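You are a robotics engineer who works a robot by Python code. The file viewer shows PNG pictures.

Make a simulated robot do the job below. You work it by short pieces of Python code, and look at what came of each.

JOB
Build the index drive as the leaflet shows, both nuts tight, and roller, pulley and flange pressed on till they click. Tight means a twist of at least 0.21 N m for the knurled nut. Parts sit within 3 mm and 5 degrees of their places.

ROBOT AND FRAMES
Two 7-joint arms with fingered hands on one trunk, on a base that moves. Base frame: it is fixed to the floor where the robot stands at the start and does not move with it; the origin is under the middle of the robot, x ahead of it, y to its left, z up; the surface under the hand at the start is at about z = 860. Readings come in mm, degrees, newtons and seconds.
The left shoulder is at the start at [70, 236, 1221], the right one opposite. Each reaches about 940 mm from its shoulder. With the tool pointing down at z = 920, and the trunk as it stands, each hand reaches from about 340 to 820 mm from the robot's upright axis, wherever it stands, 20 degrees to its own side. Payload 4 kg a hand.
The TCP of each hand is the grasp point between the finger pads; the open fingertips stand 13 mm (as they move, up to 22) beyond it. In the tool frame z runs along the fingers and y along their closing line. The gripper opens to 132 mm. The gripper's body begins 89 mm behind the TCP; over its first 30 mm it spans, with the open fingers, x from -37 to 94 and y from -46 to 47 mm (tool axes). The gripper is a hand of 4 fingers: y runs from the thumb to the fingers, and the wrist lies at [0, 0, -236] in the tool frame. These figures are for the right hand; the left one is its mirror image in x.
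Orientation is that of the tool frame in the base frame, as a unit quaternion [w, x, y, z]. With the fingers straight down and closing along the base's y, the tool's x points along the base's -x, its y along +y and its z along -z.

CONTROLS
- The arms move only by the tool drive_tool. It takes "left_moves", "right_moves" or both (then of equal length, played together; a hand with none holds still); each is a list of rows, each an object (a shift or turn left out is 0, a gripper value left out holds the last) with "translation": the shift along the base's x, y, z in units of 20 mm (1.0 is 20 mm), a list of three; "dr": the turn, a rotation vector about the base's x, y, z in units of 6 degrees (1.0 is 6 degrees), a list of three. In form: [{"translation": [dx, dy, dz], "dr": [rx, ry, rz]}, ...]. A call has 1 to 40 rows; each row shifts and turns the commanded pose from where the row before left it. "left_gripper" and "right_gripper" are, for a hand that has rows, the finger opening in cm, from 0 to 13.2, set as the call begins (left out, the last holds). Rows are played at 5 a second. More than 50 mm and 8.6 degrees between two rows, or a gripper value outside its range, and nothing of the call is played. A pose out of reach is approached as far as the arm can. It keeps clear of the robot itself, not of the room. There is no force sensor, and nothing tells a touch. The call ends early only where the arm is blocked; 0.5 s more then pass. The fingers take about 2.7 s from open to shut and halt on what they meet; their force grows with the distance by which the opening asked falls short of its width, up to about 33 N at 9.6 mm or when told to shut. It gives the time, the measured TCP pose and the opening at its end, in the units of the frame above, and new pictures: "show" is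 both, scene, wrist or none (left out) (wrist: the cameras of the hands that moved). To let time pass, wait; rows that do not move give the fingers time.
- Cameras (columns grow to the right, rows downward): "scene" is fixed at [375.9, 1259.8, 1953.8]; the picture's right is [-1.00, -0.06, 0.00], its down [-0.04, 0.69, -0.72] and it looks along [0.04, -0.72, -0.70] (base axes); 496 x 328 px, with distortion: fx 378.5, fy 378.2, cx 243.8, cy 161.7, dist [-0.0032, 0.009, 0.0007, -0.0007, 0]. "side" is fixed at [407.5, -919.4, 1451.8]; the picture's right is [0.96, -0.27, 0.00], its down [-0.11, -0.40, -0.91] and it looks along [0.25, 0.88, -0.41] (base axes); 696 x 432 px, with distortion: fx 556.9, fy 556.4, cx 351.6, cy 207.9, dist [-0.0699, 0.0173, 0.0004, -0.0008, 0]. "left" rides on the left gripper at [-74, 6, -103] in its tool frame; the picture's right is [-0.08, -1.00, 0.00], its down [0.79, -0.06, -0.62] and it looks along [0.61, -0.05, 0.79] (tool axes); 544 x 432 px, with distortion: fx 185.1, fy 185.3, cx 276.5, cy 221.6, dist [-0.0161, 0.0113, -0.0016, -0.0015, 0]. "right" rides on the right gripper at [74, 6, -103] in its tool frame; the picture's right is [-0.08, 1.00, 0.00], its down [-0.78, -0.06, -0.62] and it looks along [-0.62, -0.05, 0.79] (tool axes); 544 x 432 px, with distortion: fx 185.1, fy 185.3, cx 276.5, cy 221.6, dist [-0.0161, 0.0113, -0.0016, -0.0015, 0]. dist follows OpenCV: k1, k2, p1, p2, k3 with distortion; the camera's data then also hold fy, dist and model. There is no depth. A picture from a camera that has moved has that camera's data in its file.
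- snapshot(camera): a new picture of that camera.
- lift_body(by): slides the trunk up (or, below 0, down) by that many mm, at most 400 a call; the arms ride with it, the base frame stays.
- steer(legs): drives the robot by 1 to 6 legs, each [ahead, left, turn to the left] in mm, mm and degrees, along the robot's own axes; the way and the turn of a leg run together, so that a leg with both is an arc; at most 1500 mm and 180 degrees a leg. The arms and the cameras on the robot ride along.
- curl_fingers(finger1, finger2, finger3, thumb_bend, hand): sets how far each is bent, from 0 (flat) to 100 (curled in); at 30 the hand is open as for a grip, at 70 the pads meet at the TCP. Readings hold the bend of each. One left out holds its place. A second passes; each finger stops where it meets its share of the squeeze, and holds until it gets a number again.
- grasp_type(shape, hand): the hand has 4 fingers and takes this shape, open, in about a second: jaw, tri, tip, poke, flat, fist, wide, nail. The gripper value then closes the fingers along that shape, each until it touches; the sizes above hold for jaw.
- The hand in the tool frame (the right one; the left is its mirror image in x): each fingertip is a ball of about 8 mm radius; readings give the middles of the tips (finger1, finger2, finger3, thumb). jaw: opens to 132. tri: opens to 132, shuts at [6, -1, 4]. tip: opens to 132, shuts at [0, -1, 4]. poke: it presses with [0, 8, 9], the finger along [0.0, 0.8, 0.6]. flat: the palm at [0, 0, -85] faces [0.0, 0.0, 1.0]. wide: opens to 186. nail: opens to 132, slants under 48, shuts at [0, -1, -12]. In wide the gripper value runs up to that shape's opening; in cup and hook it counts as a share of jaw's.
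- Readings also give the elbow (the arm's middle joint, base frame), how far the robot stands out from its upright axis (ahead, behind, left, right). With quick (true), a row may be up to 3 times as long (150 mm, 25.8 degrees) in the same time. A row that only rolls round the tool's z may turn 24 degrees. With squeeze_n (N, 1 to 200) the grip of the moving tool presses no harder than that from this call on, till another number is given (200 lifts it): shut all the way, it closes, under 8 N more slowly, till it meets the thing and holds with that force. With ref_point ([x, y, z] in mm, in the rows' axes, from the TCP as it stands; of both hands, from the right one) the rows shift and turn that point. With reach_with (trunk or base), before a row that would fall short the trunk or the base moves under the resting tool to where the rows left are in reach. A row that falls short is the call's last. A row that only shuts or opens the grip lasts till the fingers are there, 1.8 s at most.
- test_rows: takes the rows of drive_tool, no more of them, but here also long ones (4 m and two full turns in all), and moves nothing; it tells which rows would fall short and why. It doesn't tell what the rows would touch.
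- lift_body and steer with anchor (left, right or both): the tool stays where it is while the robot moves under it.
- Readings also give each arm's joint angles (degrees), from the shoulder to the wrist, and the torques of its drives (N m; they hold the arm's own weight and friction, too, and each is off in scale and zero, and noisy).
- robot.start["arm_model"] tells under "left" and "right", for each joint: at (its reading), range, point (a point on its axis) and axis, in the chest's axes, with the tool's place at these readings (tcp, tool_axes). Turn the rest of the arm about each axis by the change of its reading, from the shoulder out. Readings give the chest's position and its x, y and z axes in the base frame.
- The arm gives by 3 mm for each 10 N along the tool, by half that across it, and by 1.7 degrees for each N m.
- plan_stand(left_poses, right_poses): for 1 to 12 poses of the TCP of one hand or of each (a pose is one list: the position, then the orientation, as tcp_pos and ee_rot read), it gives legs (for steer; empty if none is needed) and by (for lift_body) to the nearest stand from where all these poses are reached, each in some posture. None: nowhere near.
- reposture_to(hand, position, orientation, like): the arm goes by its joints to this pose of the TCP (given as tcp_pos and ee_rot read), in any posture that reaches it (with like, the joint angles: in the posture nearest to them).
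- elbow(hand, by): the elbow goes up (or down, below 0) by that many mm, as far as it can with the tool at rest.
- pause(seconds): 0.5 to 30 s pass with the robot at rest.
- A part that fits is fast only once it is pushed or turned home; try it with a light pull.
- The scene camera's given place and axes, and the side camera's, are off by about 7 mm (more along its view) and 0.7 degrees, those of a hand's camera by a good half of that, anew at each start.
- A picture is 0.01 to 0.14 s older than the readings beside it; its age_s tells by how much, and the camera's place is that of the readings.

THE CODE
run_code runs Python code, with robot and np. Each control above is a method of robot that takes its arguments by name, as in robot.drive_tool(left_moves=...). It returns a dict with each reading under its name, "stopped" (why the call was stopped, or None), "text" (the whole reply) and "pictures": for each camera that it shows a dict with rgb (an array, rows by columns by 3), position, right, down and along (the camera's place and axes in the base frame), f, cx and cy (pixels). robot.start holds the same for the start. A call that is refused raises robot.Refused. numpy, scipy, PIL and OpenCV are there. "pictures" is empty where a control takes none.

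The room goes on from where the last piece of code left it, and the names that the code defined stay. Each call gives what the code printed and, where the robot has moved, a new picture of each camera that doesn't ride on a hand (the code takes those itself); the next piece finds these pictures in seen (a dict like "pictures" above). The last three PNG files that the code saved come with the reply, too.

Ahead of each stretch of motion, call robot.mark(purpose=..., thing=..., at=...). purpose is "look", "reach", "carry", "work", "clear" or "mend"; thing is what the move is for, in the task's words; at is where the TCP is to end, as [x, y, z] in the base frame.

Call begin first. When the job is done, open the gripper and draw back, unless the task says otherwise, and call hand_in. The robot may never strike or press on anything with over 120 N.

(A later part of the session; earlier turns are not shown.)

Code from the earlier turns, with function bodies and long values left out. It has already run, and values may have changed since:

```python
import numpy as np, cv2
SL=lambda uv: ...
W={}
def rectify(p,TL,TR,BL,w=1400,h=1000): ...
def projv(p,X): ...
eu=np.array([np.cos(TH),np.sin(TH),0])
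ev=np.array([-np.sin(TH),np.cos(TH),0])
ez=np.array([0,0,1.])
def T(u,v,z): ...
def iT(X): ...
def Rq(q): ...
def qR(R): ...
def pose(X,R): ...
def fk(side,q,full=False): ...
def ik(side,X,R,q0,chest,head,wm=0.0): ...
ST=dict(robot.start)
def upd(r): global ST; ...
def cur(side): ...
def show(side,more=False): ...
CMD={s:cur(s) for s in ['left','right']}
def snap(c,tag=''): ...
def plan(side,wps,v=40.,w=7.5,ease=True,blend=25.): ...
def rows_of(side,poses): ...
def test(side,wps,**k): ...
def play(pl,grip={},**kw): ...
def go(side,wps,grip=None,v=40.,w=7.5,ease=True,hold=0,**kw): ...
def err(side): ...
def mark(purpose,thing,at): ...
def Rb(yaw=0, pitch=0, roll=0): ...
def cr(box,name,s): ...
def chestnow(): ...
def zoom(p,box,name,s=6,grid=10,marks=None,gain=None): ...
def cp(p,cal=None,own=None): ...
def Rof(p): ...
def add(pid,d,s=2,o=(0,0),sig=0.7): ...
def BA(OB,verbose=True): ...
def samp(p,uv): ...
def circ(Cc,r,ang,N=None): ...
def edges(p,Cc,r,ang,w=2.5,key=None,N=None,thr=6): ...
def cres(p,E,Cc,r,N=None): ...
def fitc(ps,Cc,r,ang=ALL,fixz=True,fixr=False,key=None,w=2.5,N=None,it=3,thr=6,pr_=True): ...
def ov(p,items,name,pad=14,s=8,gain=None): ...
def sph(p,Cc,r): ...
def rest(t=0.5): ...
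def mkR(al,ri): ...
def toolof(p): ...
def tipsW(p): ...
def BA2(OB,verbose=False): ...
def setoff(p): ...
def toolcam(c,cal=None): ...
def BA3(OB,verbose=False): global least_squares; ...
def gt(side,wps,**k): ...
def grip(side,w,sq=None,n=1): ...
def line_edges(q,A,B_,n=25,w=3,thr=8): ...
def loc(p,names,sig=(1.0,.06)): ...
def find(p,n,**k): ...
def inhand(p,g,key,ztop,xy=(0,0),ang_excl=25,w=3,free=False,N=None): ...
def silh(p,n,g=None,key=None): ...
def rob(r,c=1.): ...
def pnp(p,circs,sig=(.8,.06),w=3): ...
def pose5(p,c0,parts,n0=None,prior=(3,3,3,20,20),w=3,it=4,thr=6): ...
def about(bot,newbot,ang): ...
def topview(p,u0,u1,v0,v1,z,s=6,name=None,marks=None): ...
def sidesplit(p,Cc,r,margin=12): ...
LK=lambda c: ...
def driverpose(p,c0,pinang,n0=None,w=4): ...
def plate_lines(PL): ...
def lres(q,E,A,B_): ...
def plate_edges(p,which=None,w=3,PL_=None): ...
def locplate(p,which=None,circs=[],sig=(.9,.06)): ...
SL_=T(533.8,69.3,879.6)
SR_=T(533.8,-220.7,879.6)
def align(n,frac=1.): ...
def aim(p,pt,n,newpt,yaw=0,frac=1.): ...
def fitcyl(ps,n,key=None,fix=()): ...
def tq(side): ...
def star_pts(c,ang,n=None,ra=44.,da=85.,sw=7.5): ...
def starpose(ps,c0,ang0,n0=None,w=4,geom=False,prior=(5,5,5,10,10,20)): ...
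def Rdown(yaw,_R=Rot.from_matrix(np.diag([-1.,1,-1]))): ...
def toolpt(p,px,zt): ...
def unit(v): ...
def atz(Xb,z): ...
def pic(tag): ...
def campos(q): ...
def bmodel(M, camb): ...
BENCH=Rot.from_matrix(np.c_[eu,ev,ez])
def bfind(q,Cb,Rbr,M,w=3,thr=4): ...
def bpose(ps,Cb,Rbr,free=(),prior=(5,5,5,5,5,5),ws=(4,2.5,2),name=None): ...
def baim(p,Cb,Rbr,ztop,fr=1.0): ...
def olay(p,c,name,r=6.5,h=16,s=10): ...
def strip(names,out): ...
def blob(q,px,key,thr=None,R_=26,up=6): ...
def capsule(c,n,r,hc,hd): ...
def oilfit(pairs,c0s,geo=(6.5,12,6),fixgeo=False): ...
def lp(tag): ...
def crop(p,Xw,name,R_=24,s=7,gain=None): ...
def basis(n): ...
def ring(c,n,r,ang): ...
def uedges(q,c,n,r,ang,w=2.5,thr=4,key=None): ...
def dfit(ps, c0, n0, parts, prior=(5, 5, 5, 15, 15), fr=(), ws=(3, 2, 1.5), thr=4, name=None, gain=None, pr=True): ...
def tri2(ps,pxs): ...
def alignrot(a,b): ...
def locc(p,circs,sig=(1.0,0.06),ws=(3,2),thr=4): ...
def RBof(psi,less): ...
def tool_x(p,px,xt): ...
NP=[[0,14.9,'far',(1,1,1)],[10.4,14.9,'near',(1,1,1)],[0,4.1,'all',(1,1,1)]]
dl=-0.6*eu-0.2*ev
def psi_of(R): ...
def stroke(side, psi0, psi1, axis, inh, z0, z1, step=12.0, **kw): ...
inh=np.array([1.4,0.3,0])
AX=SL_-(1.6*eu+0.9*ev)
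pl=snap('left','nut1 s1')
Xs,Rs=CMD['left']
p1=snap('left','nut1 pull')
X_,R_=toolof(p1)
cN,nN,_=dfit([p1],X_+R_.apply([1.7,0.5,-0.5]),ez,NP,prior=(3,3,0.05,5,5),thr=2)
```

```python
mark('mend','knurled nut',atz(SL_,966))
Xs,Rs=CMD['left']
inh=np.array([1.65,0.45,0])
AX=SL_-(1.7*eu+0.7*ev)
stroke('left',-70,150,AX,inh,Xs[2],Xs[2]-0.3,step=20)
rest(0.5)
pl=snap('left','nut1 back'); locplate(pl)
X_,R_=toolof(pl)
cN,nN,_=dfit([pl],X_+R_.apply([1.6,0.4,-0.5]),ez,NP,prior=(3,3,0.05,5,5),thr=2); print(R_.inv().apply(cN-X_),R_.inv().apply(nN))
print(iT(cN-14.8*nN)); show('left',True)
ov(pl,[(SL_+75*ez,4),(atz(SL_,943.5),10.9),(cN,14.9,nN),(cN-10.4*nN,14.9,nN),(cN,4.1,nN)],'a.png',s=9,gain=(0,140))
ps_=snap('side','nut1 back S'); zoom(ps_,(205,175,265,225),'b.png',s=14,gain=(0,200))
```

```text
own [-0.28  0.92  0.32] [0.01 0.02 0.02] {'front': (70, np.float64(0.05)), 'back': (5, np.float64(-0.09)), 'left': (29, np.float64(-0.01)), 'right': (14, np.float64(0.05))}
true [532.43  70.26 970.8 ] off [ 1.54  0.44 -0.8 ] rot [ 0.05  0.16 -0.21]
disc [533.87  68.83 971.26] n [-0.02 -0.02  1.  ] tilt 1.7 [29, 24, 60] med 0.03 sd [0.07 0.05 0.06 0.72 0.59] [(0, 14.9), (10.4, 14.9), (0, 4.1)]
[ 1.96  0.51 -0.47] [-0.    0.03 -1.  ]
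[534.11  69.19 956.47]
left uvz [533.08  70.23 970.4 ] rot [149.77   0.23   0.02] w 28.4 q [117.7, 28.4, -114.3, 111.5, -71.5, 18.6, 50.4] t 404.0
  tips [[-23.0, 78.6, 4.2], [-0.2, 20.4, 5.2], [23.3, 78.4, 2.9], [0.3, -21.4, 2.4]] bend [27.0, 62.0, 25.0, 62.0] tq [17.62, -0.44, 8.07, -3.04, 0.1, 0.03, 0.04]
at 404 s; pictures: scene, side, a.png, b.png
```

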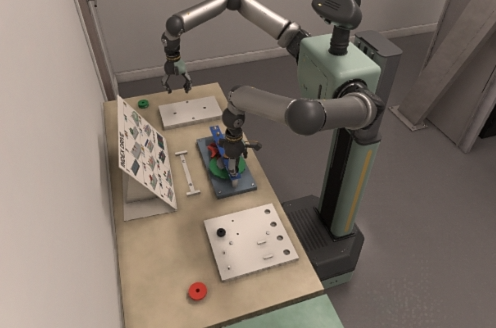

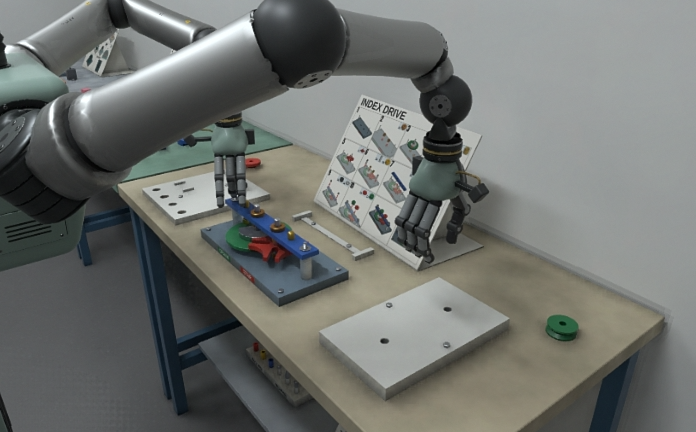

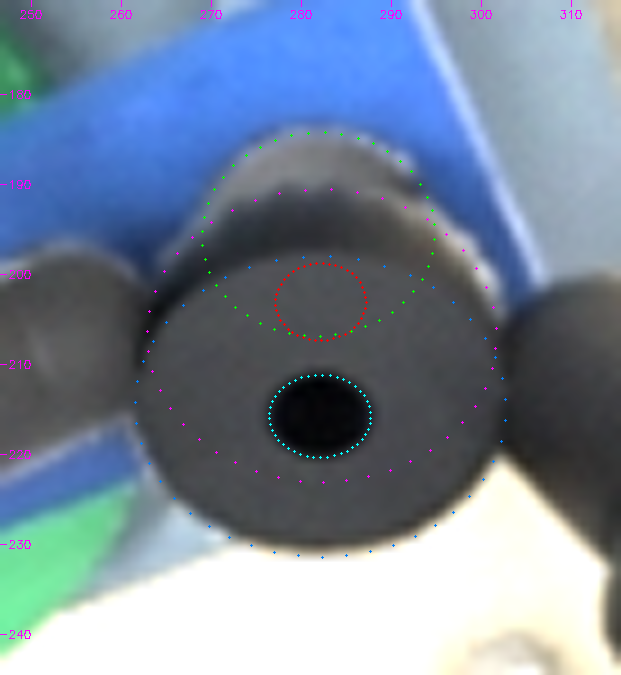

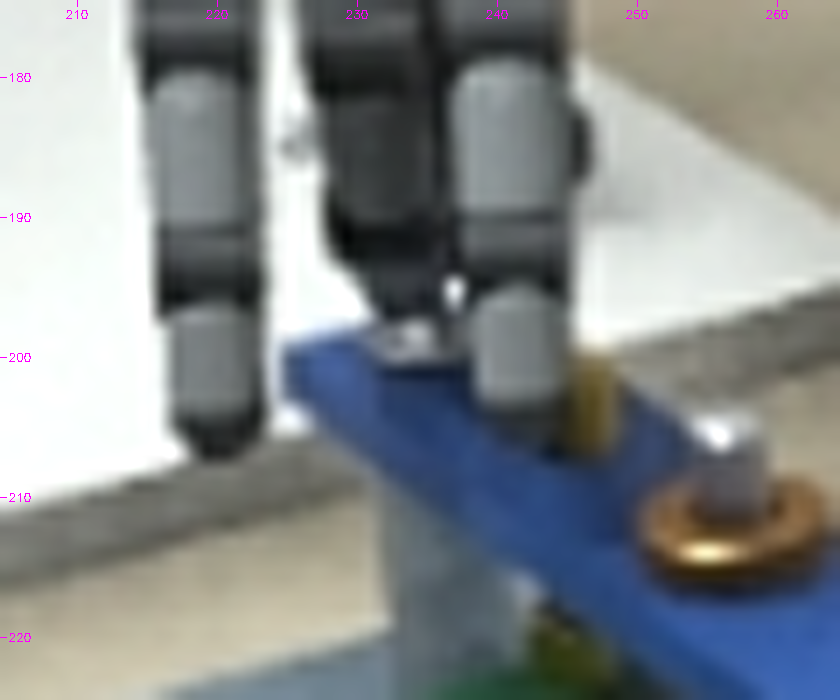

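```python
mark('work','knurled nut',atz(SL_,965))
Xs,Rs=CMD['left']
go('left',[(Xs-0.2*eu-7.0*ez,Rs)],v=2.5,hold=2)
pl=snap('left','nut1 on2'); locplate(pl)
X_,R_=toolof(pl)
cN,nN,_=dfit([pl],X_+R_.apply([1.9,0.5,-0.5]),ez,NP,prior=(3,3,0.05,5,5),thr=2); print(R_.inv().apply(cN-X_),R_.inv().apply(nN))
print(iT(cN-14.8*nN)); show('left',True)
ov(pl,[(SL_+75*ez,4),(atz(SL_,943.5),10.9),(cN,14.9,nN),(cN-10.4*nN,14.9,nN),(cN,4.1,nN)],'a.png',s=9,gain=(0,140))
```

```text
own [-0.35 -0.8   0.26] [-0.  0. -0.] {'front': (70, np.float64(0.05)), 'back': (8, np.float64(-0.01)), 'left': (28, np.float64(-0.09)), 'right': (14, np.float64(0.05))}
true [532.49  70.57 963.16] off [ 1.79  0.75 -1.44] rot [ 0.03  0.24 -0.27]
disc [534.03  69.48 963.61] n [-0. -0.  1.] tilt 0.1 [28, 23, 60] med 0.23 sd [0.08 0.06 0.08 0.73 0.63] [(0, 14.9), (10.4, 14.9), (0, 4.1)]
[ 1.88  0.16 -0.45] [-0.  0. -1.]
[534.06  69.5  948.81]
left uvz [531.65  70.69 964.4 ] rot [149.77   0.24  -0.1 ] w 28.4 q [116.8, 28.3, -114.6, 111.4, -71.0, 17.8, 50.4] t 405.5
  tips [[-23.0, 78.6, 4.2], [-0.2, 20.4, 5.2], [23.3, 78.4, 2.9], [0.9, -22.8, 2.6]] bend [27.0, 62.0, 25.0, 62.0] tq [17.58, -0.07, 9.08, -3.26, 0.66, -0.09, 0.05]
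at 406 s; pictures: scene, side, a.png
```

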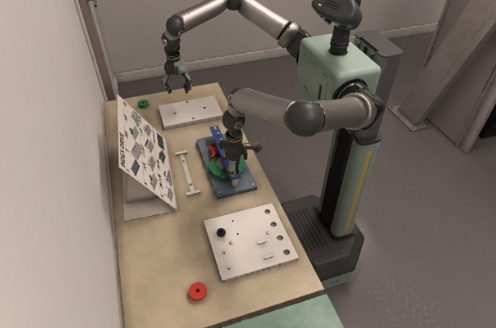

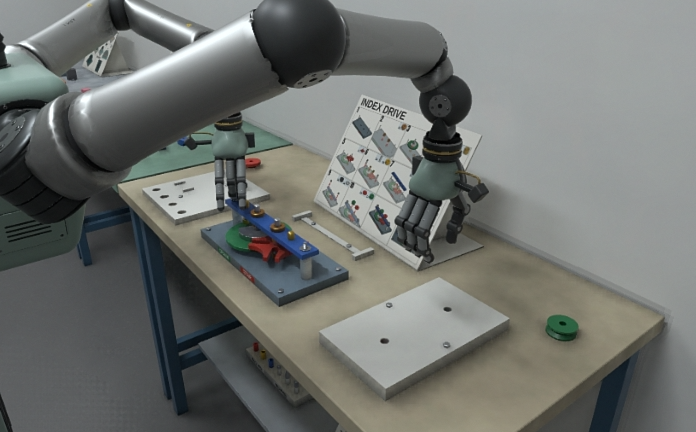

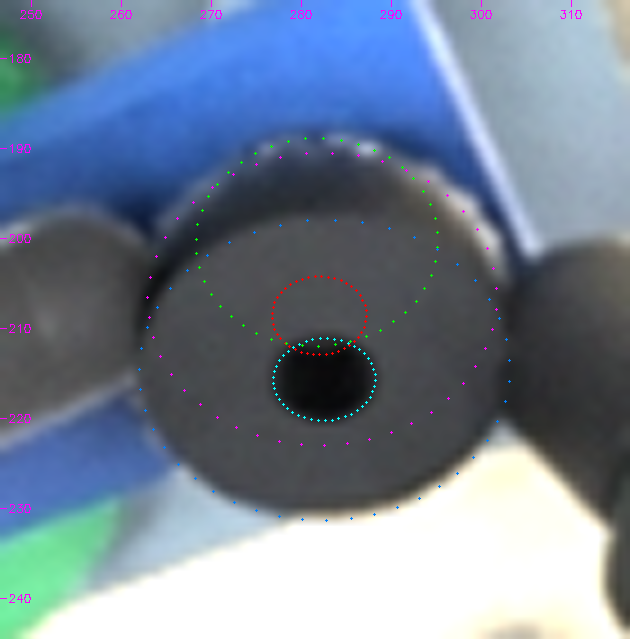

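```python
def nutstate(tag,inh0=(1.0,0.3,-0.5),name=None):
    p=snap('left',tag); locplate(p); X_,R_=toolof(p); S_=SL_ if iT(X_)[1]>-75 else SR_
    c,n,_=dfit([p],atz(S_,X_[2]-inh0[2]),ez,NP,prior=(0.15,0.15,3,0.3,0.3),thr=2,pr=False)
    print(tag,'nut top',iT(c),'in tool',R_.inv().apply(c-X_)); 
    if name: ov(p,[(atz(S_,943.5),10.9),(c,14.9,n),(c-10.4*n,14.9,n),(c,4.1,n)],name,s=9,gain=(0,140))
    return p,c
Xs,Rs=CMD['left']
go('left',[(Xs-3.0*ez,Rs)],v=1.5,hold=2)
pl,cN=nutstate('nut1 on3',name='a.png'); show('left',True)
```

```text
own [-0.35  0.48  0.63] [0.   0.01 0.02] {'front': (70, np.float64(0.06)), 'back': (7, np.float64(-0.13)), 'left': (28, np.float64(0.0)), 'right': (14, np.float64(0.08))}
true [532.23  70.6  962.28] off [1.53 0.78 0.68] rot [-0.02  0.14 -0.22]
nut1 on3 nut top [534.65  69.22 962.37] in tool [ 2.79 -0.03 -0.1 ]
left uvz [531.83  71.15 962.8 ] rot [149.77   0.24  -0.1 ] w 28.4 q [116.7, 28.4, -114.6, 111.5, -71.0, 17.6, 50.4] t 406.8
  tips [[-23.0, 78.6, 4.2], [-0.2, 20.4, 5.2], [23.3, 78.4, 2.9], [0.9, -22.8, 2.6]] bend [27.0, 63.0, 25.0, 62.0] tq [16.03, -1.4, 7.54, -2.27, 0.57, -0.02, 0.03]
at 407 s; pictures: scene, side, a.png
```

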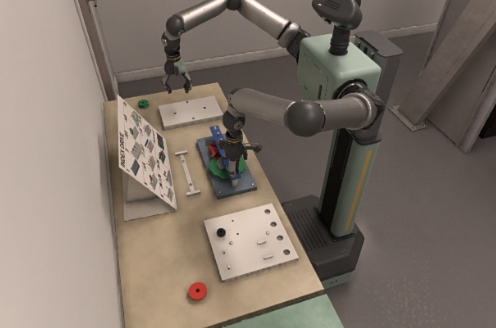

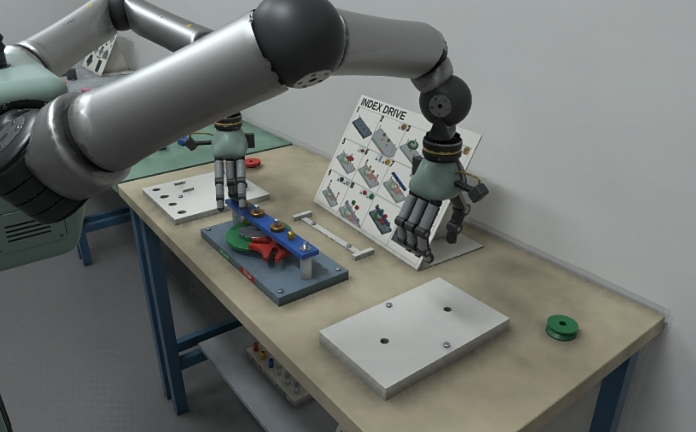

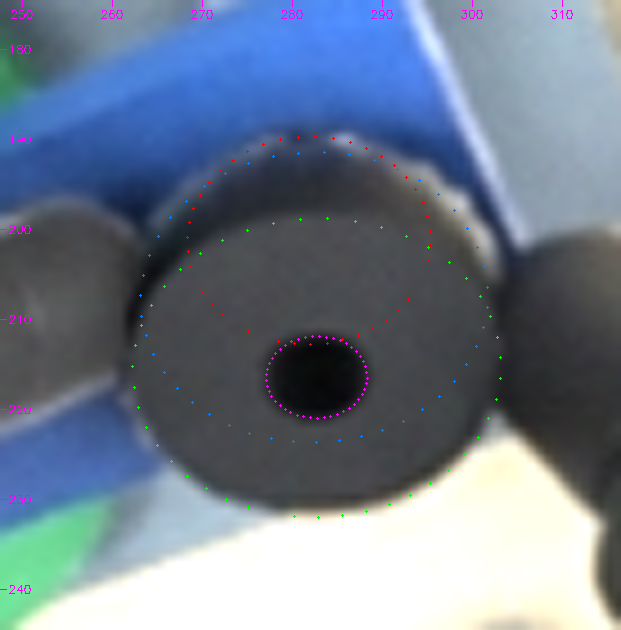

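```python
Xs,Rs=CMD['left']
inh=np.array([1.9,0.3,0]); AX=Xs+Rs.apply(inh); print(iT(AX))
stroke('left',150,-70,AX,inh,Xs[2],Xs[2]-0.8,step=15)
rest(0.5)
pl,cN=nutstate('nut1 s2',name='a.png'); show('left',True)
```

```text
[532.19  68.6  961.6 ]
own [-0.59 -1.24  0.01] [0.02 0.02 0.02] {'front': (26, np.float64(0.05)), 'back': (24, np.float64(-0.04)), 'left': (14, np.float64(-0.09))}
true [534.18  66.92 961.46] off [1.62 0.21 0.66] rot [-0.    0.09  0.12]
nut1 s2 nut top [533.72  69.45 963.25] in tool [ 2.53  0.43 -1.79]
left uvz [534.35  68.55 960.5 ] rot [-69.92  -0.01  -0.26] w 28.5 q [128.3, 21.7, -130.8, 113.0, -53.9, 23.2, -164.3] t 410.9
  tips [[-23.0, 78.6, 4.2], [-0.2, 20.4, 5.2], [23.3, 78.4, 2.9], [0.5, -21.2, 3.3]] bend [27.0, 63.0, 25.0, 61.0] tq [15.69, -0.27, 6.73, -2.64, 0.42, 0.2, 0.05]
at 411 s; pictures: scene, side, a.png
```

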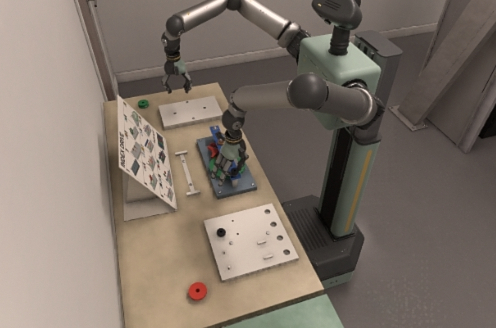

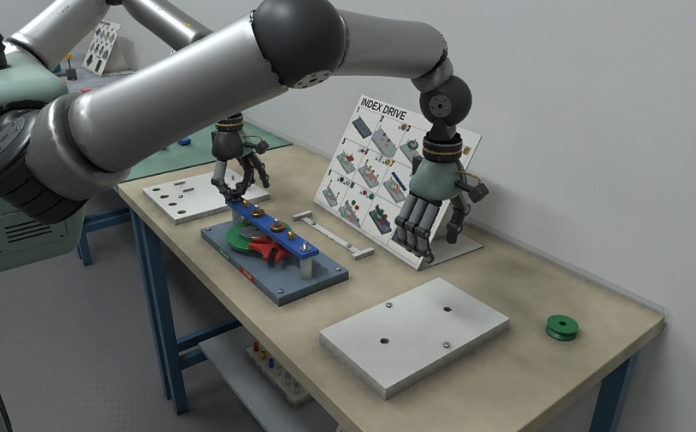

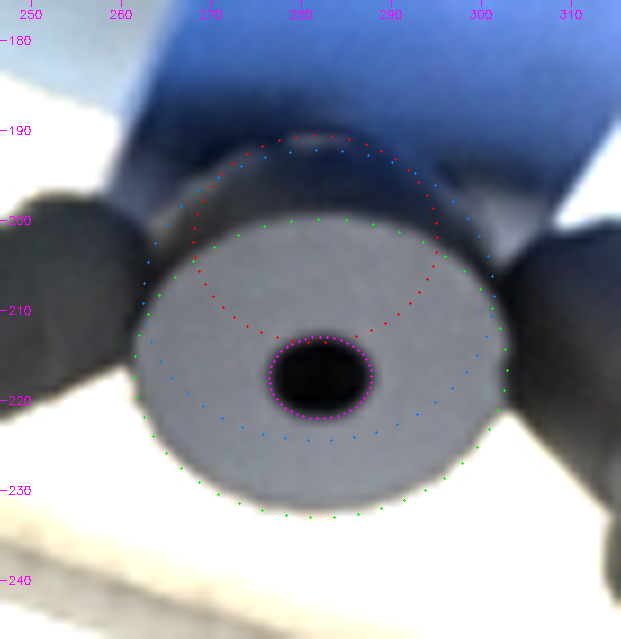

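```python
def rollrows(psi0,psi1,X0_,X1_,step):
    n_=int(np.ceil(abs(psi1-psi0)/step))+1
    v_=np.r_[0.5,np.ones(n_-2),0.5]; s_=np.cumsum(v_)/v_.sum()
    return [(X0_+(X1_-X0_)*f_,Rb(psi0+(psi1-psi0)*f_)) for f_ in s_]
Xs,Rs=CMD['left']
AXc=T(532.2,68.7,963.3)
t0=ST['time'] if 'time' in ST else None
play({'left':[(Xs,Rs)]+rollrows(-70,150,Xs,AXc,22.5)+[(AXc,Rb(150))]},{'left':37})
pl,cN=nutstate('nut1 r2',name='a.png'); show('left',True)
```

```text
own [ 0.81 -0.98  0.16] [-0.02  0.02 -0.  ] {'front': (58, np.float64(-0.0)), 'back': (9, np.float64(-0.12)), 'left': (27, np.float64(-0.08)), 'right': (14, np.float64(0.06))}
true [533.46  69.89 960.98] off [ 1.26  1.19 -2.32] rot [ 0.07  0.12 -0.02]
nut1 r2 nut top [534.93  69.17 961.3 ] in tool [ 1.63 -0.12 -0.32]
left uvz [533.87  70.89 961.4 ] rot [150.     0.23   0.02] w 37.7 q [116.4, 28.3, -114.5, 111.3, -71.0, 17.3, 50.6] t 414.7
  tips [[-23.0, 101.9, -12.0], [0.4, 25.7, 5.4], [23.3, 101.5, -11.9], [-0.9, -27.4, 3.3]] bend [2.0, 59.0, 1.0, 59.0] tq [17.71, -0.01, 8.49, -2.37, 0.14, -0.12, 0.04]
at 415 s; pictures: scene, side, a.png
```

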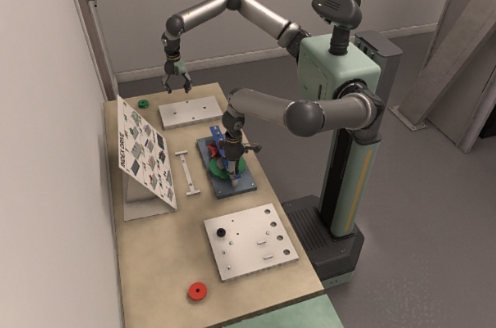

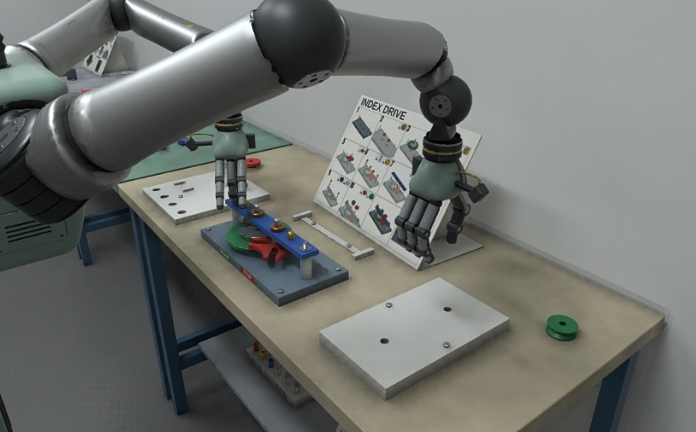

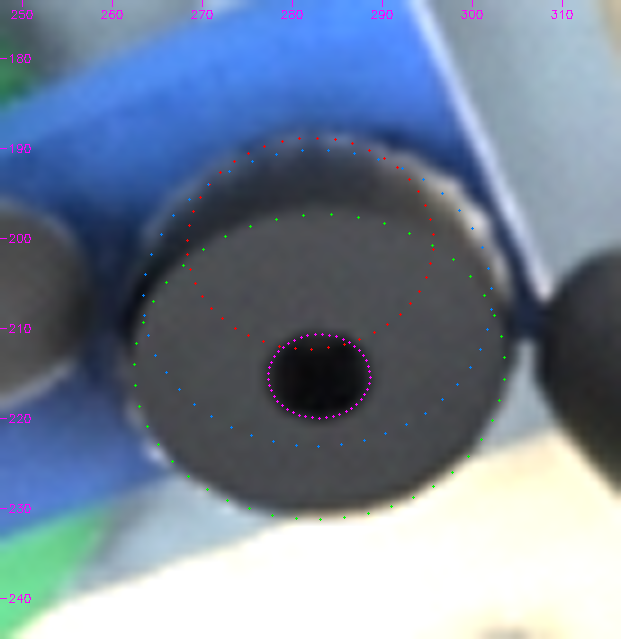

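```python
def nutz(p,S_,z0):
    c,n,_=dfit([p],atz(S_,z0),ez,NP,prior=(3,3,0.02,0.3,0.3),thr=2,pr=False)
    o=campos(cp(p)); d=c-o; t=((S_-o)[:2]@d[:2])/(d[:2]@d[:2]); return (o+t*d)[2], np.linalg.norm((o+t*d-S_)[:2])
def q7t(): return tq('left')
zN=nutz(pl,SL_,962.5)[0]; print(zN, tq('left'))
LOG=[]
def cycle(S_,A0,A1,psi0,psi1,zN,sq=14,tag='nut'):
    Xs,Rs=CMD['left']
    X0_=atz(A0,zN+1.0); X1_=atz(A1,zN+1.0-1.25*abs(psi1-psi0)/360)
    mark('work','knurled nut',atz(S_,zN-0.8))
    play({'left':[(X0_,Rs)]+[(X0_,Rs)]+rollrows(psi0,psi1,X0_,X1_,20)},{'left':0},squeeze_n=sq)
    t_=tq('left'); show('left',True)
    return X1_
A0=T(532.5,68.2,0); A1=T(532.2,69.1,0)
X1_=cycle(SL_,A0,A1,150,-70,zN)
p1=snap('left','nut1 e3'); locplate(p1); print(nutz(p1,SL_,zN-0.7))
zoom(p1,(240,170,330,250),'a.png',s=8,gain=(0,160))
```

```text
962.872936110787 [17.71 -0.01  8.49 -2.37  0.14 -0.12  0.04]
left uvz [534.08  71.13 961.4 ] rot [-70.17   0.27   0.25] w 28.1 q [128.1, 22.0, -130.6, 113.0, -54.7, 23.3, -164.9] t 418.5
  tips [[-22.2, 78.1, 3.1], [-0.1, 21.1, 5.2], [23.0, 86.3, 0.6], [0.3, -22.3, 3.0]] bend [27.0, 63.0, 17.0, 61.0] tq [18.06, 0.1, 6.33, -4.31, -0.52, -0.28, 0.07]
own [-0.96 -0.85 -0.29] [ 0.01  0.03 -0.  ] {'front': (25, np.float64(-0.02)), 'back': (23, np.float64(-0.01)), 'left': (14, np.float64(-0.03))}
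true [533.49  69.88 961.12] off [ 1.29  0.78 -1.99] rot [ 0.24  0.23 -0.16]
(np.float64(962.9572381775133), np.float64(0.021252772936511465))
at 418 s; pictures: scene, side, a.png
```

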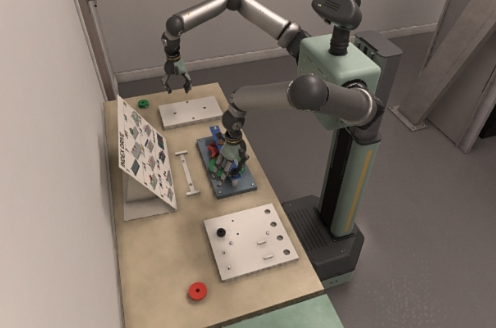

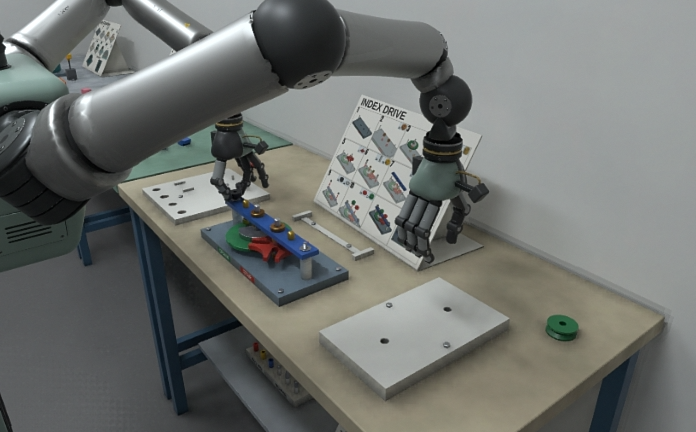

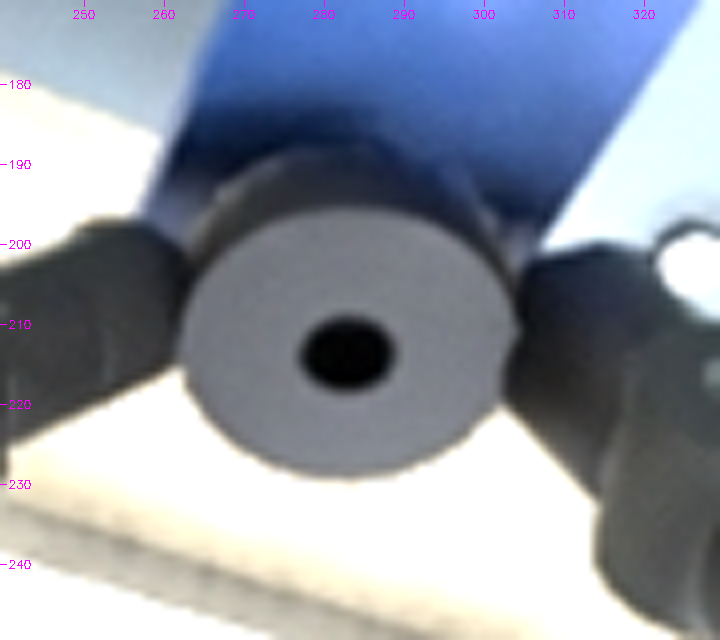

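```python
print(nutz(lp('nut1 s2'),SL_,963), nutz(lp('nut1 on3'),SL_,963), nutz(lp('nut1 on2'),SL_,963.5))
def back(A0,psi0,psi1,zc,w=38):
    Xs,Rs=CMD['left']; X0_=atz(A0,zc)
    play({'left':[(Xs,Rs)]+rollrows(psi1,psi0,Xs,X0_,22.5)},{'left':w})
back(A0,150,-70,963.0)
pl=snap('left','nut1 r3'); locplate(pl); print(nutz(pl,SL_,962.3)); show('left',True)
```

```text
(np.float64(963.504377962561), np.float64(0.01667750530384535)) (np.float64(963.5034322171994), np.float64(0.26768239924631204)) (np.float64(963.8088413963043), np.float64(0.26500528200038576))
own [-0.71 -0.92 -0.26] [ 0.01 -0.04  0.  ] {'front': (64, np.float64(-0.0)), 'back': (12, np.float64(-0.01)), 'left': (27, np.float64(-0.05)), 'right': (14, np.float64(-0.0))}
true [533.79  68.09 961.09] off [ 1.29 -0.11 -1.91] rot [ 0.32 -0.03  0.23]
(np.float64(962.4466050761712), np.float64(0.111239964914512))
left uvz [533.67  70.11 960.6 ] rot [150.11   0.1    0.24] w 37.6 q [117.5, 27.5, -115.7, 111.2, -70.1, 17.9, 51.2] t 422.3
  tips [[-23.2, 98.7, -8.3], [0.3, 26.4, 4.5], [23.7, 101.3, -11.2], [-0.1, -28.2, 3.6]] bend [4.0, 59.0, 1.0, 59.0] tq [17.79, 0.46, 7.78, -2.39, -0.07, 0.0, 0.04]
at 422 s; pictures: scene, side
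```

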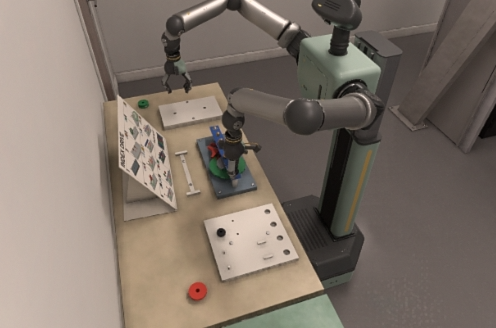

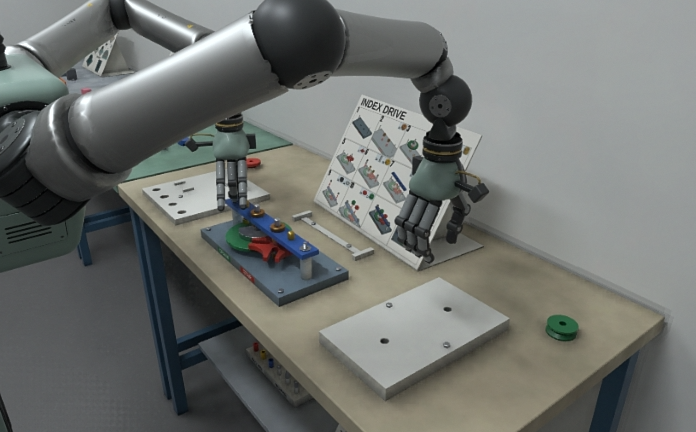

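```python
def turn(S_,A0,A1,psi0,psi1,zN,sq=14,step=20):
    X0_=atz(A0,zN+0.8); X1_=atz(A1,zN+0.8-1.25*abs(psi1-psi0)/360)
    mark('work','knurled nut',atz(S_,zN-0.8))
    grip('left',0,sq)
    play({'left':rollrows(psi0,psi1,CMD['left'][0],X1_,step)})
    return tq('left')
def back(A0,psi0,psi1,zc,w=38):
    grip('left',w)
    Xs,Rs=CMD['left']
    play({'left':rollrows(psi1,psi0,Xs,atz(A0,zc),22.5)})
A0=T(532.5,68.8,0); A1=T(532.4,68.7,0)
zN=962.4
for i in range(2):
    t_=turn(SL_,A0,A1,150,-70,zN)
    p1=snap('left','nut1 e'); locplate(p1); print('END',nutz(p1,SL_,zN-0.3),t_, ST.get('time'))
    back(A0,150,-70,zN-0.1)
    pl=snap('left','nut1 r'); locplate(pl); zN=nutz(pl,SL_,zN-0.7)[0]; print('START',zN,tq('left'))
show('left',True)
```

```text
own [-0.83 -1.21  1.18] [0.01 0.02 0.02] {'front': (25, np.float64(0.12)), 'back': (23, np.float64(-0.06)), 'left': (14, np.float64(0.01))}
true [533.58  69.6  959.95] off [ 1.18  0.9  -2.49] rot [ 0.06  0.36 -0.09]
END (np.float64(962.1085980369817), np.float64(0.018801612646155173)) [18.01 -0.11  8.43 -5.05  0.88 -0.56  0.05] 426.7
own [ 0.29 -0.51 -0.89] [ 0.    0.01 -0.03] {'front': (61, np.float64(-0.07)), 'back': (12, np.float64(0.07)), 'left': (27, np.float64(0.01)), 'right': (14, np.float64(-0.01))}
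true [534.46  69.56 960.52] off [ 1.96  0.76 -1.78] rot [ 0.21  0.06 -0.07]
START 961.9060237950043 [17.34  0.23  8.22 -2.75  0.09  0.01  0.13]
own [-0.24 -1.04  0.34] [0.02 0.01 0.01] {'front': (25, np.float64(0.06)), 'back': (23, np.float64(-0.05)), 'left': (14, np.float64(-0.02))}
true [533.35  69.65 959.55] off [ 0.95  0.95 -2.39] rot [ 0.09  0.   -0.31]
END (np.float64(961.2645751014752), np.float64(0.03086965411338995)) [19.56  0.33  8.43 -4.77  0.66 -0.46  0.06] 435.1
own [ 0.38 -0.32  0.5 ] [-0.01  0.02 -0.01] {'front': (59, np.float64(-0.0)), 'back': (11, np.float64(-0.02)), 'left': (27, np.float64(-0.03)), 'right': (14, np.float64(0.04))}
true [534.05  68.56 959.87] off [ 1.55 -0.24 -1.94] rot [ 0.09 -0.11  0.08]
START 960.7168654776433 [17.36 -0.45  8.37 -2.4   0.03  0.01  0.04]
left uvz [535.12  68.58 961.2 ] rot [150.     0.11   0.12] w 36.5 q [117.2, 27.7, -115.8, 111.4, -69.7, 17.5, 51.1] t 439.3
  tips [[-23.0, 102.8, -13.1], [-0.2, 26.3, 4.9], [23.0, 102.4, -13.1], [-0.6, -28.2, 4.1]] bend [1.0, 59.0, 1.0, 59.0] tq [17.36, -0.45, 8.37, -2.4, 0.03, 0.01, 0.04]
at 439 s; pictures: scene, side
```

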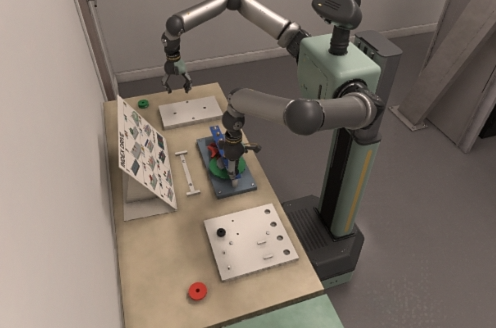

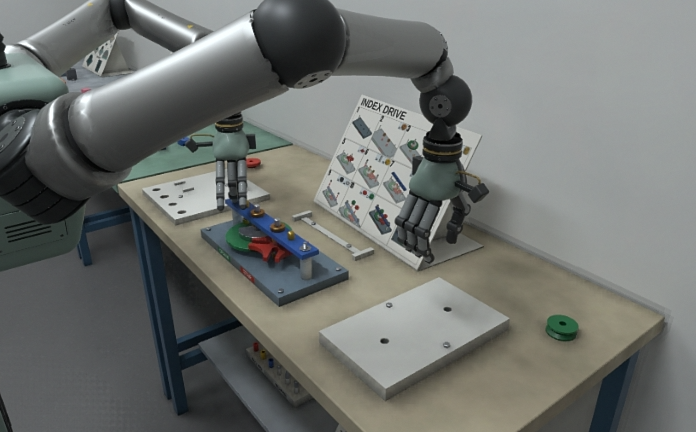

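```python
zN=960.9
for i in range(2):
    t_=turn(SL_,A0,A1,150,-70,zN)
    p1=snap('left','nut1 e'); locplate(p1); print('END',nutz(p1,SL_,zN-0.3),t_, ST.get('time'))
    if abs(t_[6]-0.07)>0.15: break
    back(A0,150,-70,zN-0.0)
    pl=snap('left','nut1 r'); locplate(pl); zN=nutz(pl,SL_,zN-0.7)[0]; print('START',zN,tq('left'))
show('left',True)
zoom(pl,(240,170,330,250),'a.png',s=8,gain=(0,160))
```

```text
own [-0.41 -0.51  0.24] [ 0.    0.02 -0.  ] {'front': (24, np.float64(0.02)), 'back': (23, np.float64(-0.01)), 'left': (14, np.float64(-0.0))}
true [533.37  70.59 958.73] off [ 0.97  1.89 -2.21] rot [ 0.13  0.43 -0.28]
END (np.float64(960.6081861307831), np.float64(0.03885530217388251)) [17.18 -0.55  8.3  -4.91  1.06 -0.45 -0.01] 443.6
own [1.05 0.16 0.45] [-0.02  0.03 -0.  ] {'front': (68, np.float64(0.0)), 'back': (13, np.float64(-0.08)), 'left': (27, np.float64(0.04)), 'right': (14, np.float64(0.06))}
true [533.9   69.45 959.15] off [ 1.4   0.65 -1.75] rot [ 0.07 -0.04  0.05]
START 960.0225006436584 [17.4  -0.6   8.01 -2.52  0.1  -0.02  0.06]
own [-1.58 -0.51 -0.83] [0.   0.02 0.02] {'front': (24, np.float64(-0.05)), 'back': (23, np.float64(0.07)), 'left': (14, np.float64(-0.02))}
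true [533.36  69.39 958.  ] off [ 0.96  0.69 -2.06] rot [ 0.39  0.12 -0.24]
END (np.float64(959.795565138414), np.float64(0.08840605208240061)) [18.12  0.62  7.21 -4.57  0.08 -0.48  0.16] 452.1
own [-0.46 -0.71 -1.48] [0.02 0.02 0.01] {'front': (61, np.float64(-0.0)), 'back': (13, np.float64(-0.05)), 'left': (27, np.float64(-0.05)), 'right': (14, np.float64(0.09))}
true [533.7   68.91 957.64] off [ 1.2   0.11 -2.39] rot [0.04 0.05 0.28]
START 959.1123432214008 [17.77 -0.73  8.14 -2.41  0.03  0.02  0.08]
left uvz [533.86  68.1  957.9 ] rot [150.22   0.01  -0.11] w 37.1 q [116.5, 27.9, -115.3, 111.2, -70.2, 17.2, 51.0] t 456.3
  tips [[-23.0, 103.0, -11.8], [0.1, 27.1, 4.8], [22.7, 103.1, -11.1], [0.4, -29.1, 4.1]] bend [0.0, 59.0, 0.0, 59.0] tq [17.77, -0.73, 8.14, -2.41, 0.03, 0.02, 0.08]
at 456 s; pictures: scene, side, a.png
```

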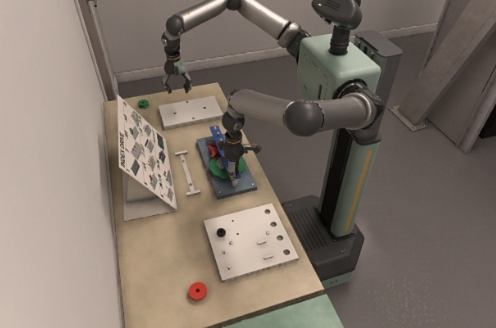

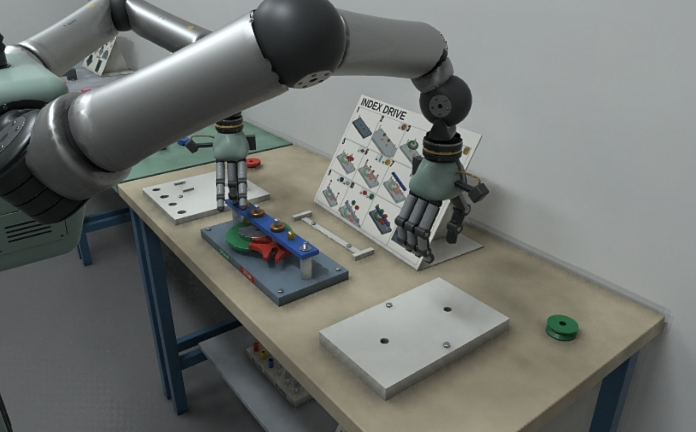

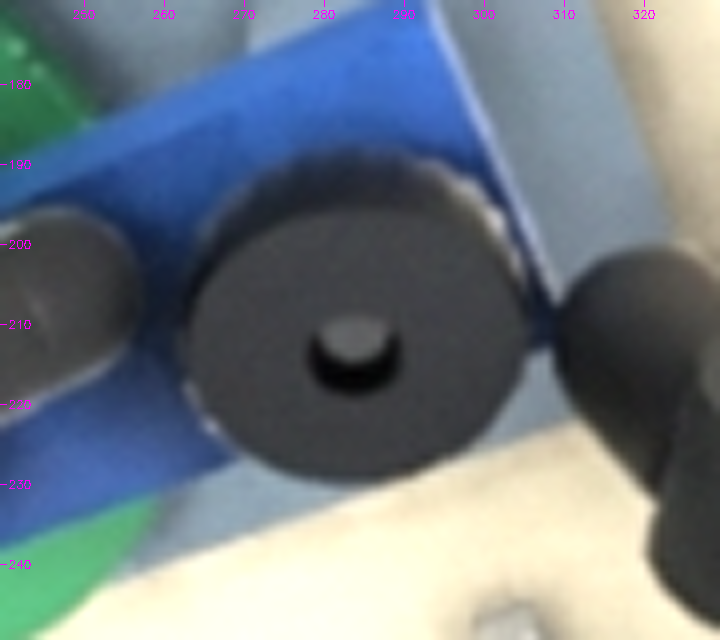

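```python
def segturn(S_,A_,psi0,psi1,zN,sq=20,seg=55,lim=0.2,close=True):
    mark('work','knurled nut',atz(S_,zN-0.8))
    if close: grip('left',0,sq)
    ps=psi0; out=[]
    while ps>psi1+1:
        pn=max(ps-seg,psi1)
        X1_=atz(A_,zN+1.0-1.25*(psi0-pn)/360)
        play({'left':rollrows(ps,pn,CMD['left'][0],X1_,20)})
        ps=pn; t_=tq('left'); print(ps,t_,'psi %.1f'%psi_of(cur('left')[1]) if False else ''); out.append(t_[6])
        if abs(t_[6]-0.07)>lim: break
    return ps,out
zN=959.4
ps,out=segturn(SL_,A1,150,-70,zN)
p1=snap('left','nut1 e'); locplate(p1); print('END',nutz(p1,SL_,zN-0.3)); show('left',True)
zoom(p1,(240,170,330,250),'a.png',s=8,gain=(0,160))
```

```text
95 [19.9  -0.19  7.78 -3.91 -0.37 -0.63  0.09] 
40 [19.7   0.44  8.73 -4.32  0.34 -0.5   0.09] 
-15 [18.43 -0.74  8.46 -4.24  0.34 -0.24  0.01] 
-70 [16.74 -0.07  7.33 -3.02  0.32  0.32 -0.19] 
own [ 0.46 -0.85 -0.17] [0.02 0.   0.01] {'front': (24, np.float64(-0.01)), 'back': (23, np.float64(0.02)), 'left': (14, np.float64(-0.0))}
true [534.1   69.02 956.76] off [ 1.7   0.32 -2.87] rot [ 0.31 -0.05  0.79]
END (np.float64(959.0756078872423), np.float64(5.5211020387447377e-05))
left uvz [533.82  69.94 958.8 ] rot [-69.2    0.01   0.26] w 25.3 q [128.8, 20.9, -132.4, 113.3, -52.5, 22.9, -163.1] t 462.8
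  tips [[-23.3, 79.0, 4.3], [0.1, 18.6, 4.5], [22.9, 83.6, 1.6], [0.0, -20.6, 2.8]] bend [26.0, 64.0, 18.0, 62.0] tq [16.74, -0.07, 7.33, -3.02, 0.32, 0.32, -0.19]
at 463 s; pictures: scene, side, a.png
```

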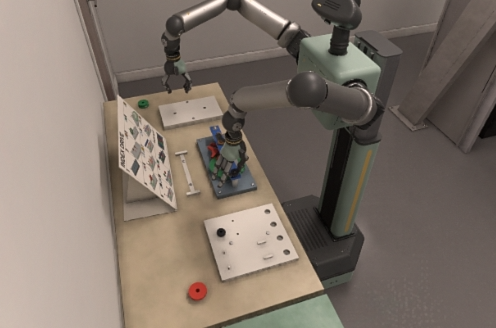

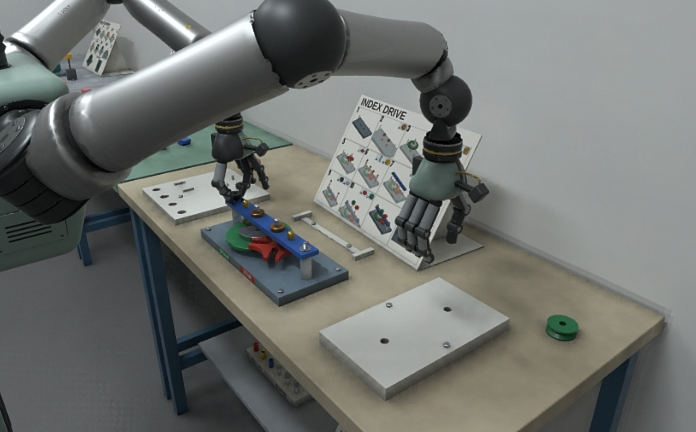

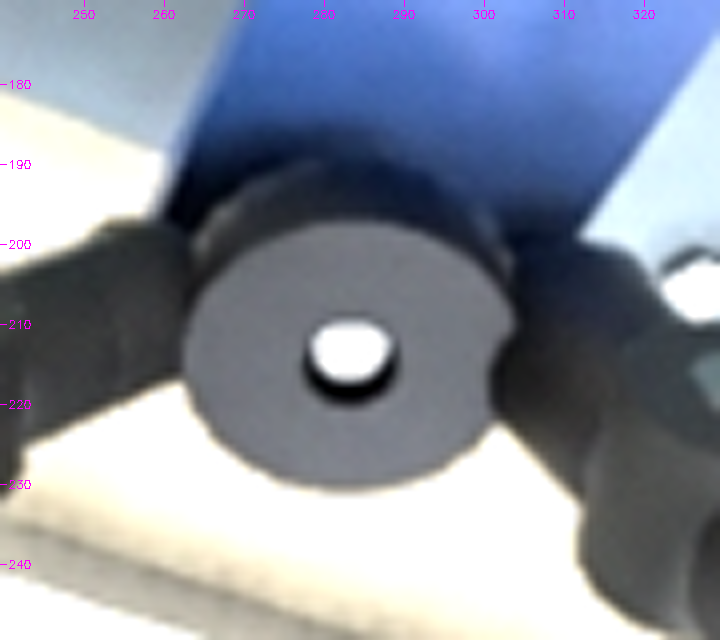

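```python
def tq7(n=3):
    v=[tq('left')[6]]
    for i in range(n-1):
        rest(0.5); v.append(tq('left')[6])
    return np.array(v)
back(A1,20,-70,959.6)
print('free',tq7(2))
grip('left',0,27)
print('closed',tq('left'))
ps=20
for i in range(4):
    pn=ps-15
    play({'left':[(atz(A1,959.6),Rb(ps-7.5)),(atz(A1,959.6),Rb(pn))]})
    ps=pn; v=tq7(2); print(ps,v,tq('left')); show('left')
    if 0.07-v.mean()>0.36: break
p1=snap('left','nut1 tight'); 
zoom(p1,(240,170,330,250),'a.png',s=8,gain=(0,160))
```

```text
free [0.07 0.05]
closed [18.75 -0.62  7.86 -4.33 -0.07 -0.42  0.05]
5 [-0.13 -0.13] [19.52 -0.06  8.65 -5.74  0.95 -1.78 -0.13]
left uvz [530.59  69.92 956.4 ] rot [ 5.31  0.56 -0.13] w 27.7 q [122.4, 25.0, -123.5, 112.1, -62.2, 20.6, -91.6] t 469.4
-10 [-0.29 -0.26] [18.18 -0.89  8.56 -3.52  0.6  -0.22 -0.26]
left uvz [532.72  71.23 956.6 ] rot [-9.47  0.34 -0.04] w 27.8 q [124.0, 24.2, -125.7, 112.3, -59.8, 21.1, -105.8] t 470.8
-25 [-0.22 -0.29] [18.1  -0.78  8.25 -4.13  0.62 -0.5  -0.29]
left uvz [532.95  70.72 957.3 ] rot [-24.72   0.22   0.24] w 27.9 q [125.0, 23.5, -127.0, 112.7, -58.5, 21.3, -120.3] t 472.2
-40 [-0.29 -0.21] [19.91 -1.07 10.98 -6.49  2.58 -1.81 -0.21]
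left uvz [529.41  74.57 956.9 ] rot [-39.46   0.43   0.19] w 27.2 q [126.0, 23.3, -128.4, 113.1, -57.2, 21.9, -134.9] t 473.6
at 474 s; pictures: scene, side, a.png
```

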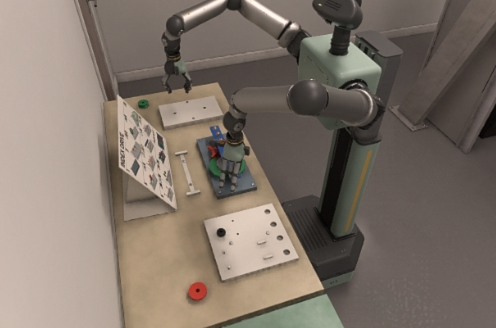

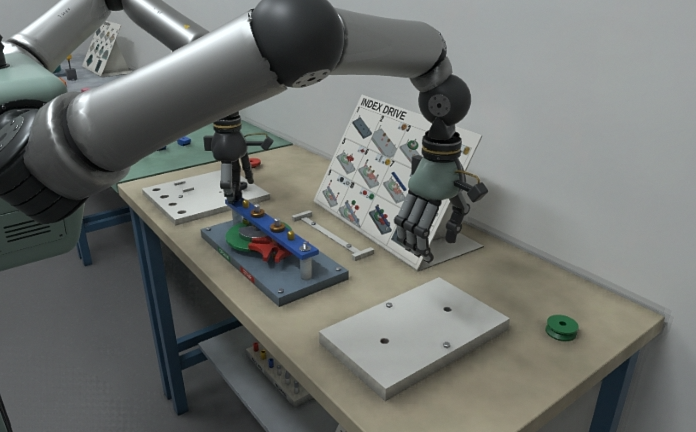

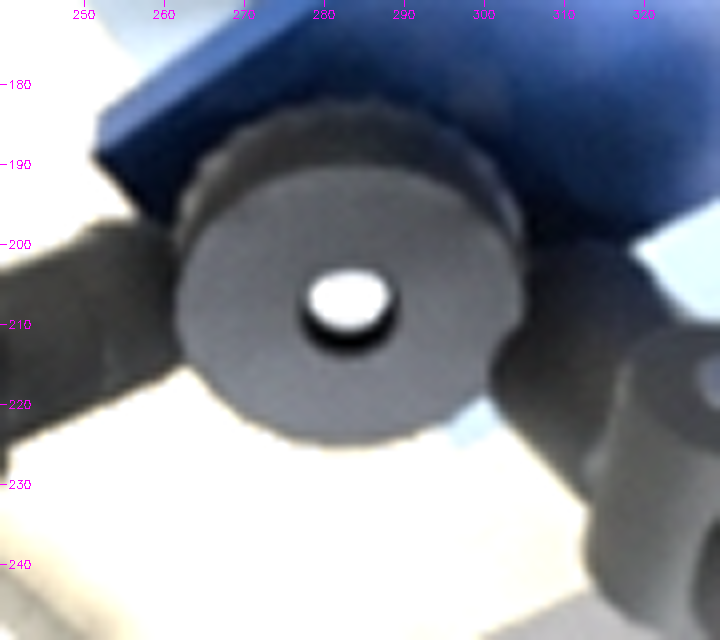

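```python
Xs,Rs=CMD['left']
mark('clear','knurled nut',atz(Xs,995))
grip('left',42)
go('left',[(atz(Xs,992),Rs)],v=18)
pl=snap('left','nut1 left'); locplate(pl); print(nutz(pl,SL_,958.8))
ps_=snap('side','nut1 done S'); zoom(ps_,(210,175,270,225),'b.png',s=14,gain=(0,220))
K2=T(645,269,890.7)
K2=W['knurl2'] if False else K2
print(W['knurl2'], iT(np.r_[W['knurl2'][:2],0]) if len(W['knurl2'])>=2 else None)
mark('reach','knurled nut',K2)
wps=[(T(570,150,990),Rb(20)),(T(635,255,950),Rb(100)),(atz(K2,918)-1.5*eu,Rb(115))]
go('left',wps,v=36,w=16,hold=2)
pl=snap('left','nut2'); loc(pl,['knurl2'])
cN,nN,_=dfit([pl],K2,ez,NP,prior=(3,3,0.02,0.2,0.2),name='a.png')
X_,R_=toolof(pl); print(R_.inv().apply(cN-X_))
show('left',True)
```

```text
own [ 1.15 -1.16 -0.87] [0.04 0.   0.  ] {'front': (36, np.float64(-0.0)), 'back': (25, np.float64(0.01)), 'left': (19, np.float64(-0.07))}
true [534.36  68.48 990.76] off [ 1.96 -0.22 -1.24] rot [-0.14  0.13 -0.02]
(np.float64(960.0619572036863), np.float64(0.07436611633545336))
[502.39 485.34 890.56] [644.84 268.57   0.  ]
Traceback (most recent call last):
  File "code207", line 12, in <module>
    go('left',wps,v=36,w=16,hold=2)
    ~~^^^^^^^^^^^^^^^^^^^^^^^^^^^^^
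  File "code9", line 49, in go
    return play({side:p},{side:grip},**kw)
  File "code9", line 40, in play
    r=upd(robot.drive_tool(**a,**kw))
          ~~~~~~~~~~~~~~~~^^^^^^^^^^
Refused: row 2 steps farther than a row can; nothing moved
at 476 s; pictures: scene, side, b.png
```

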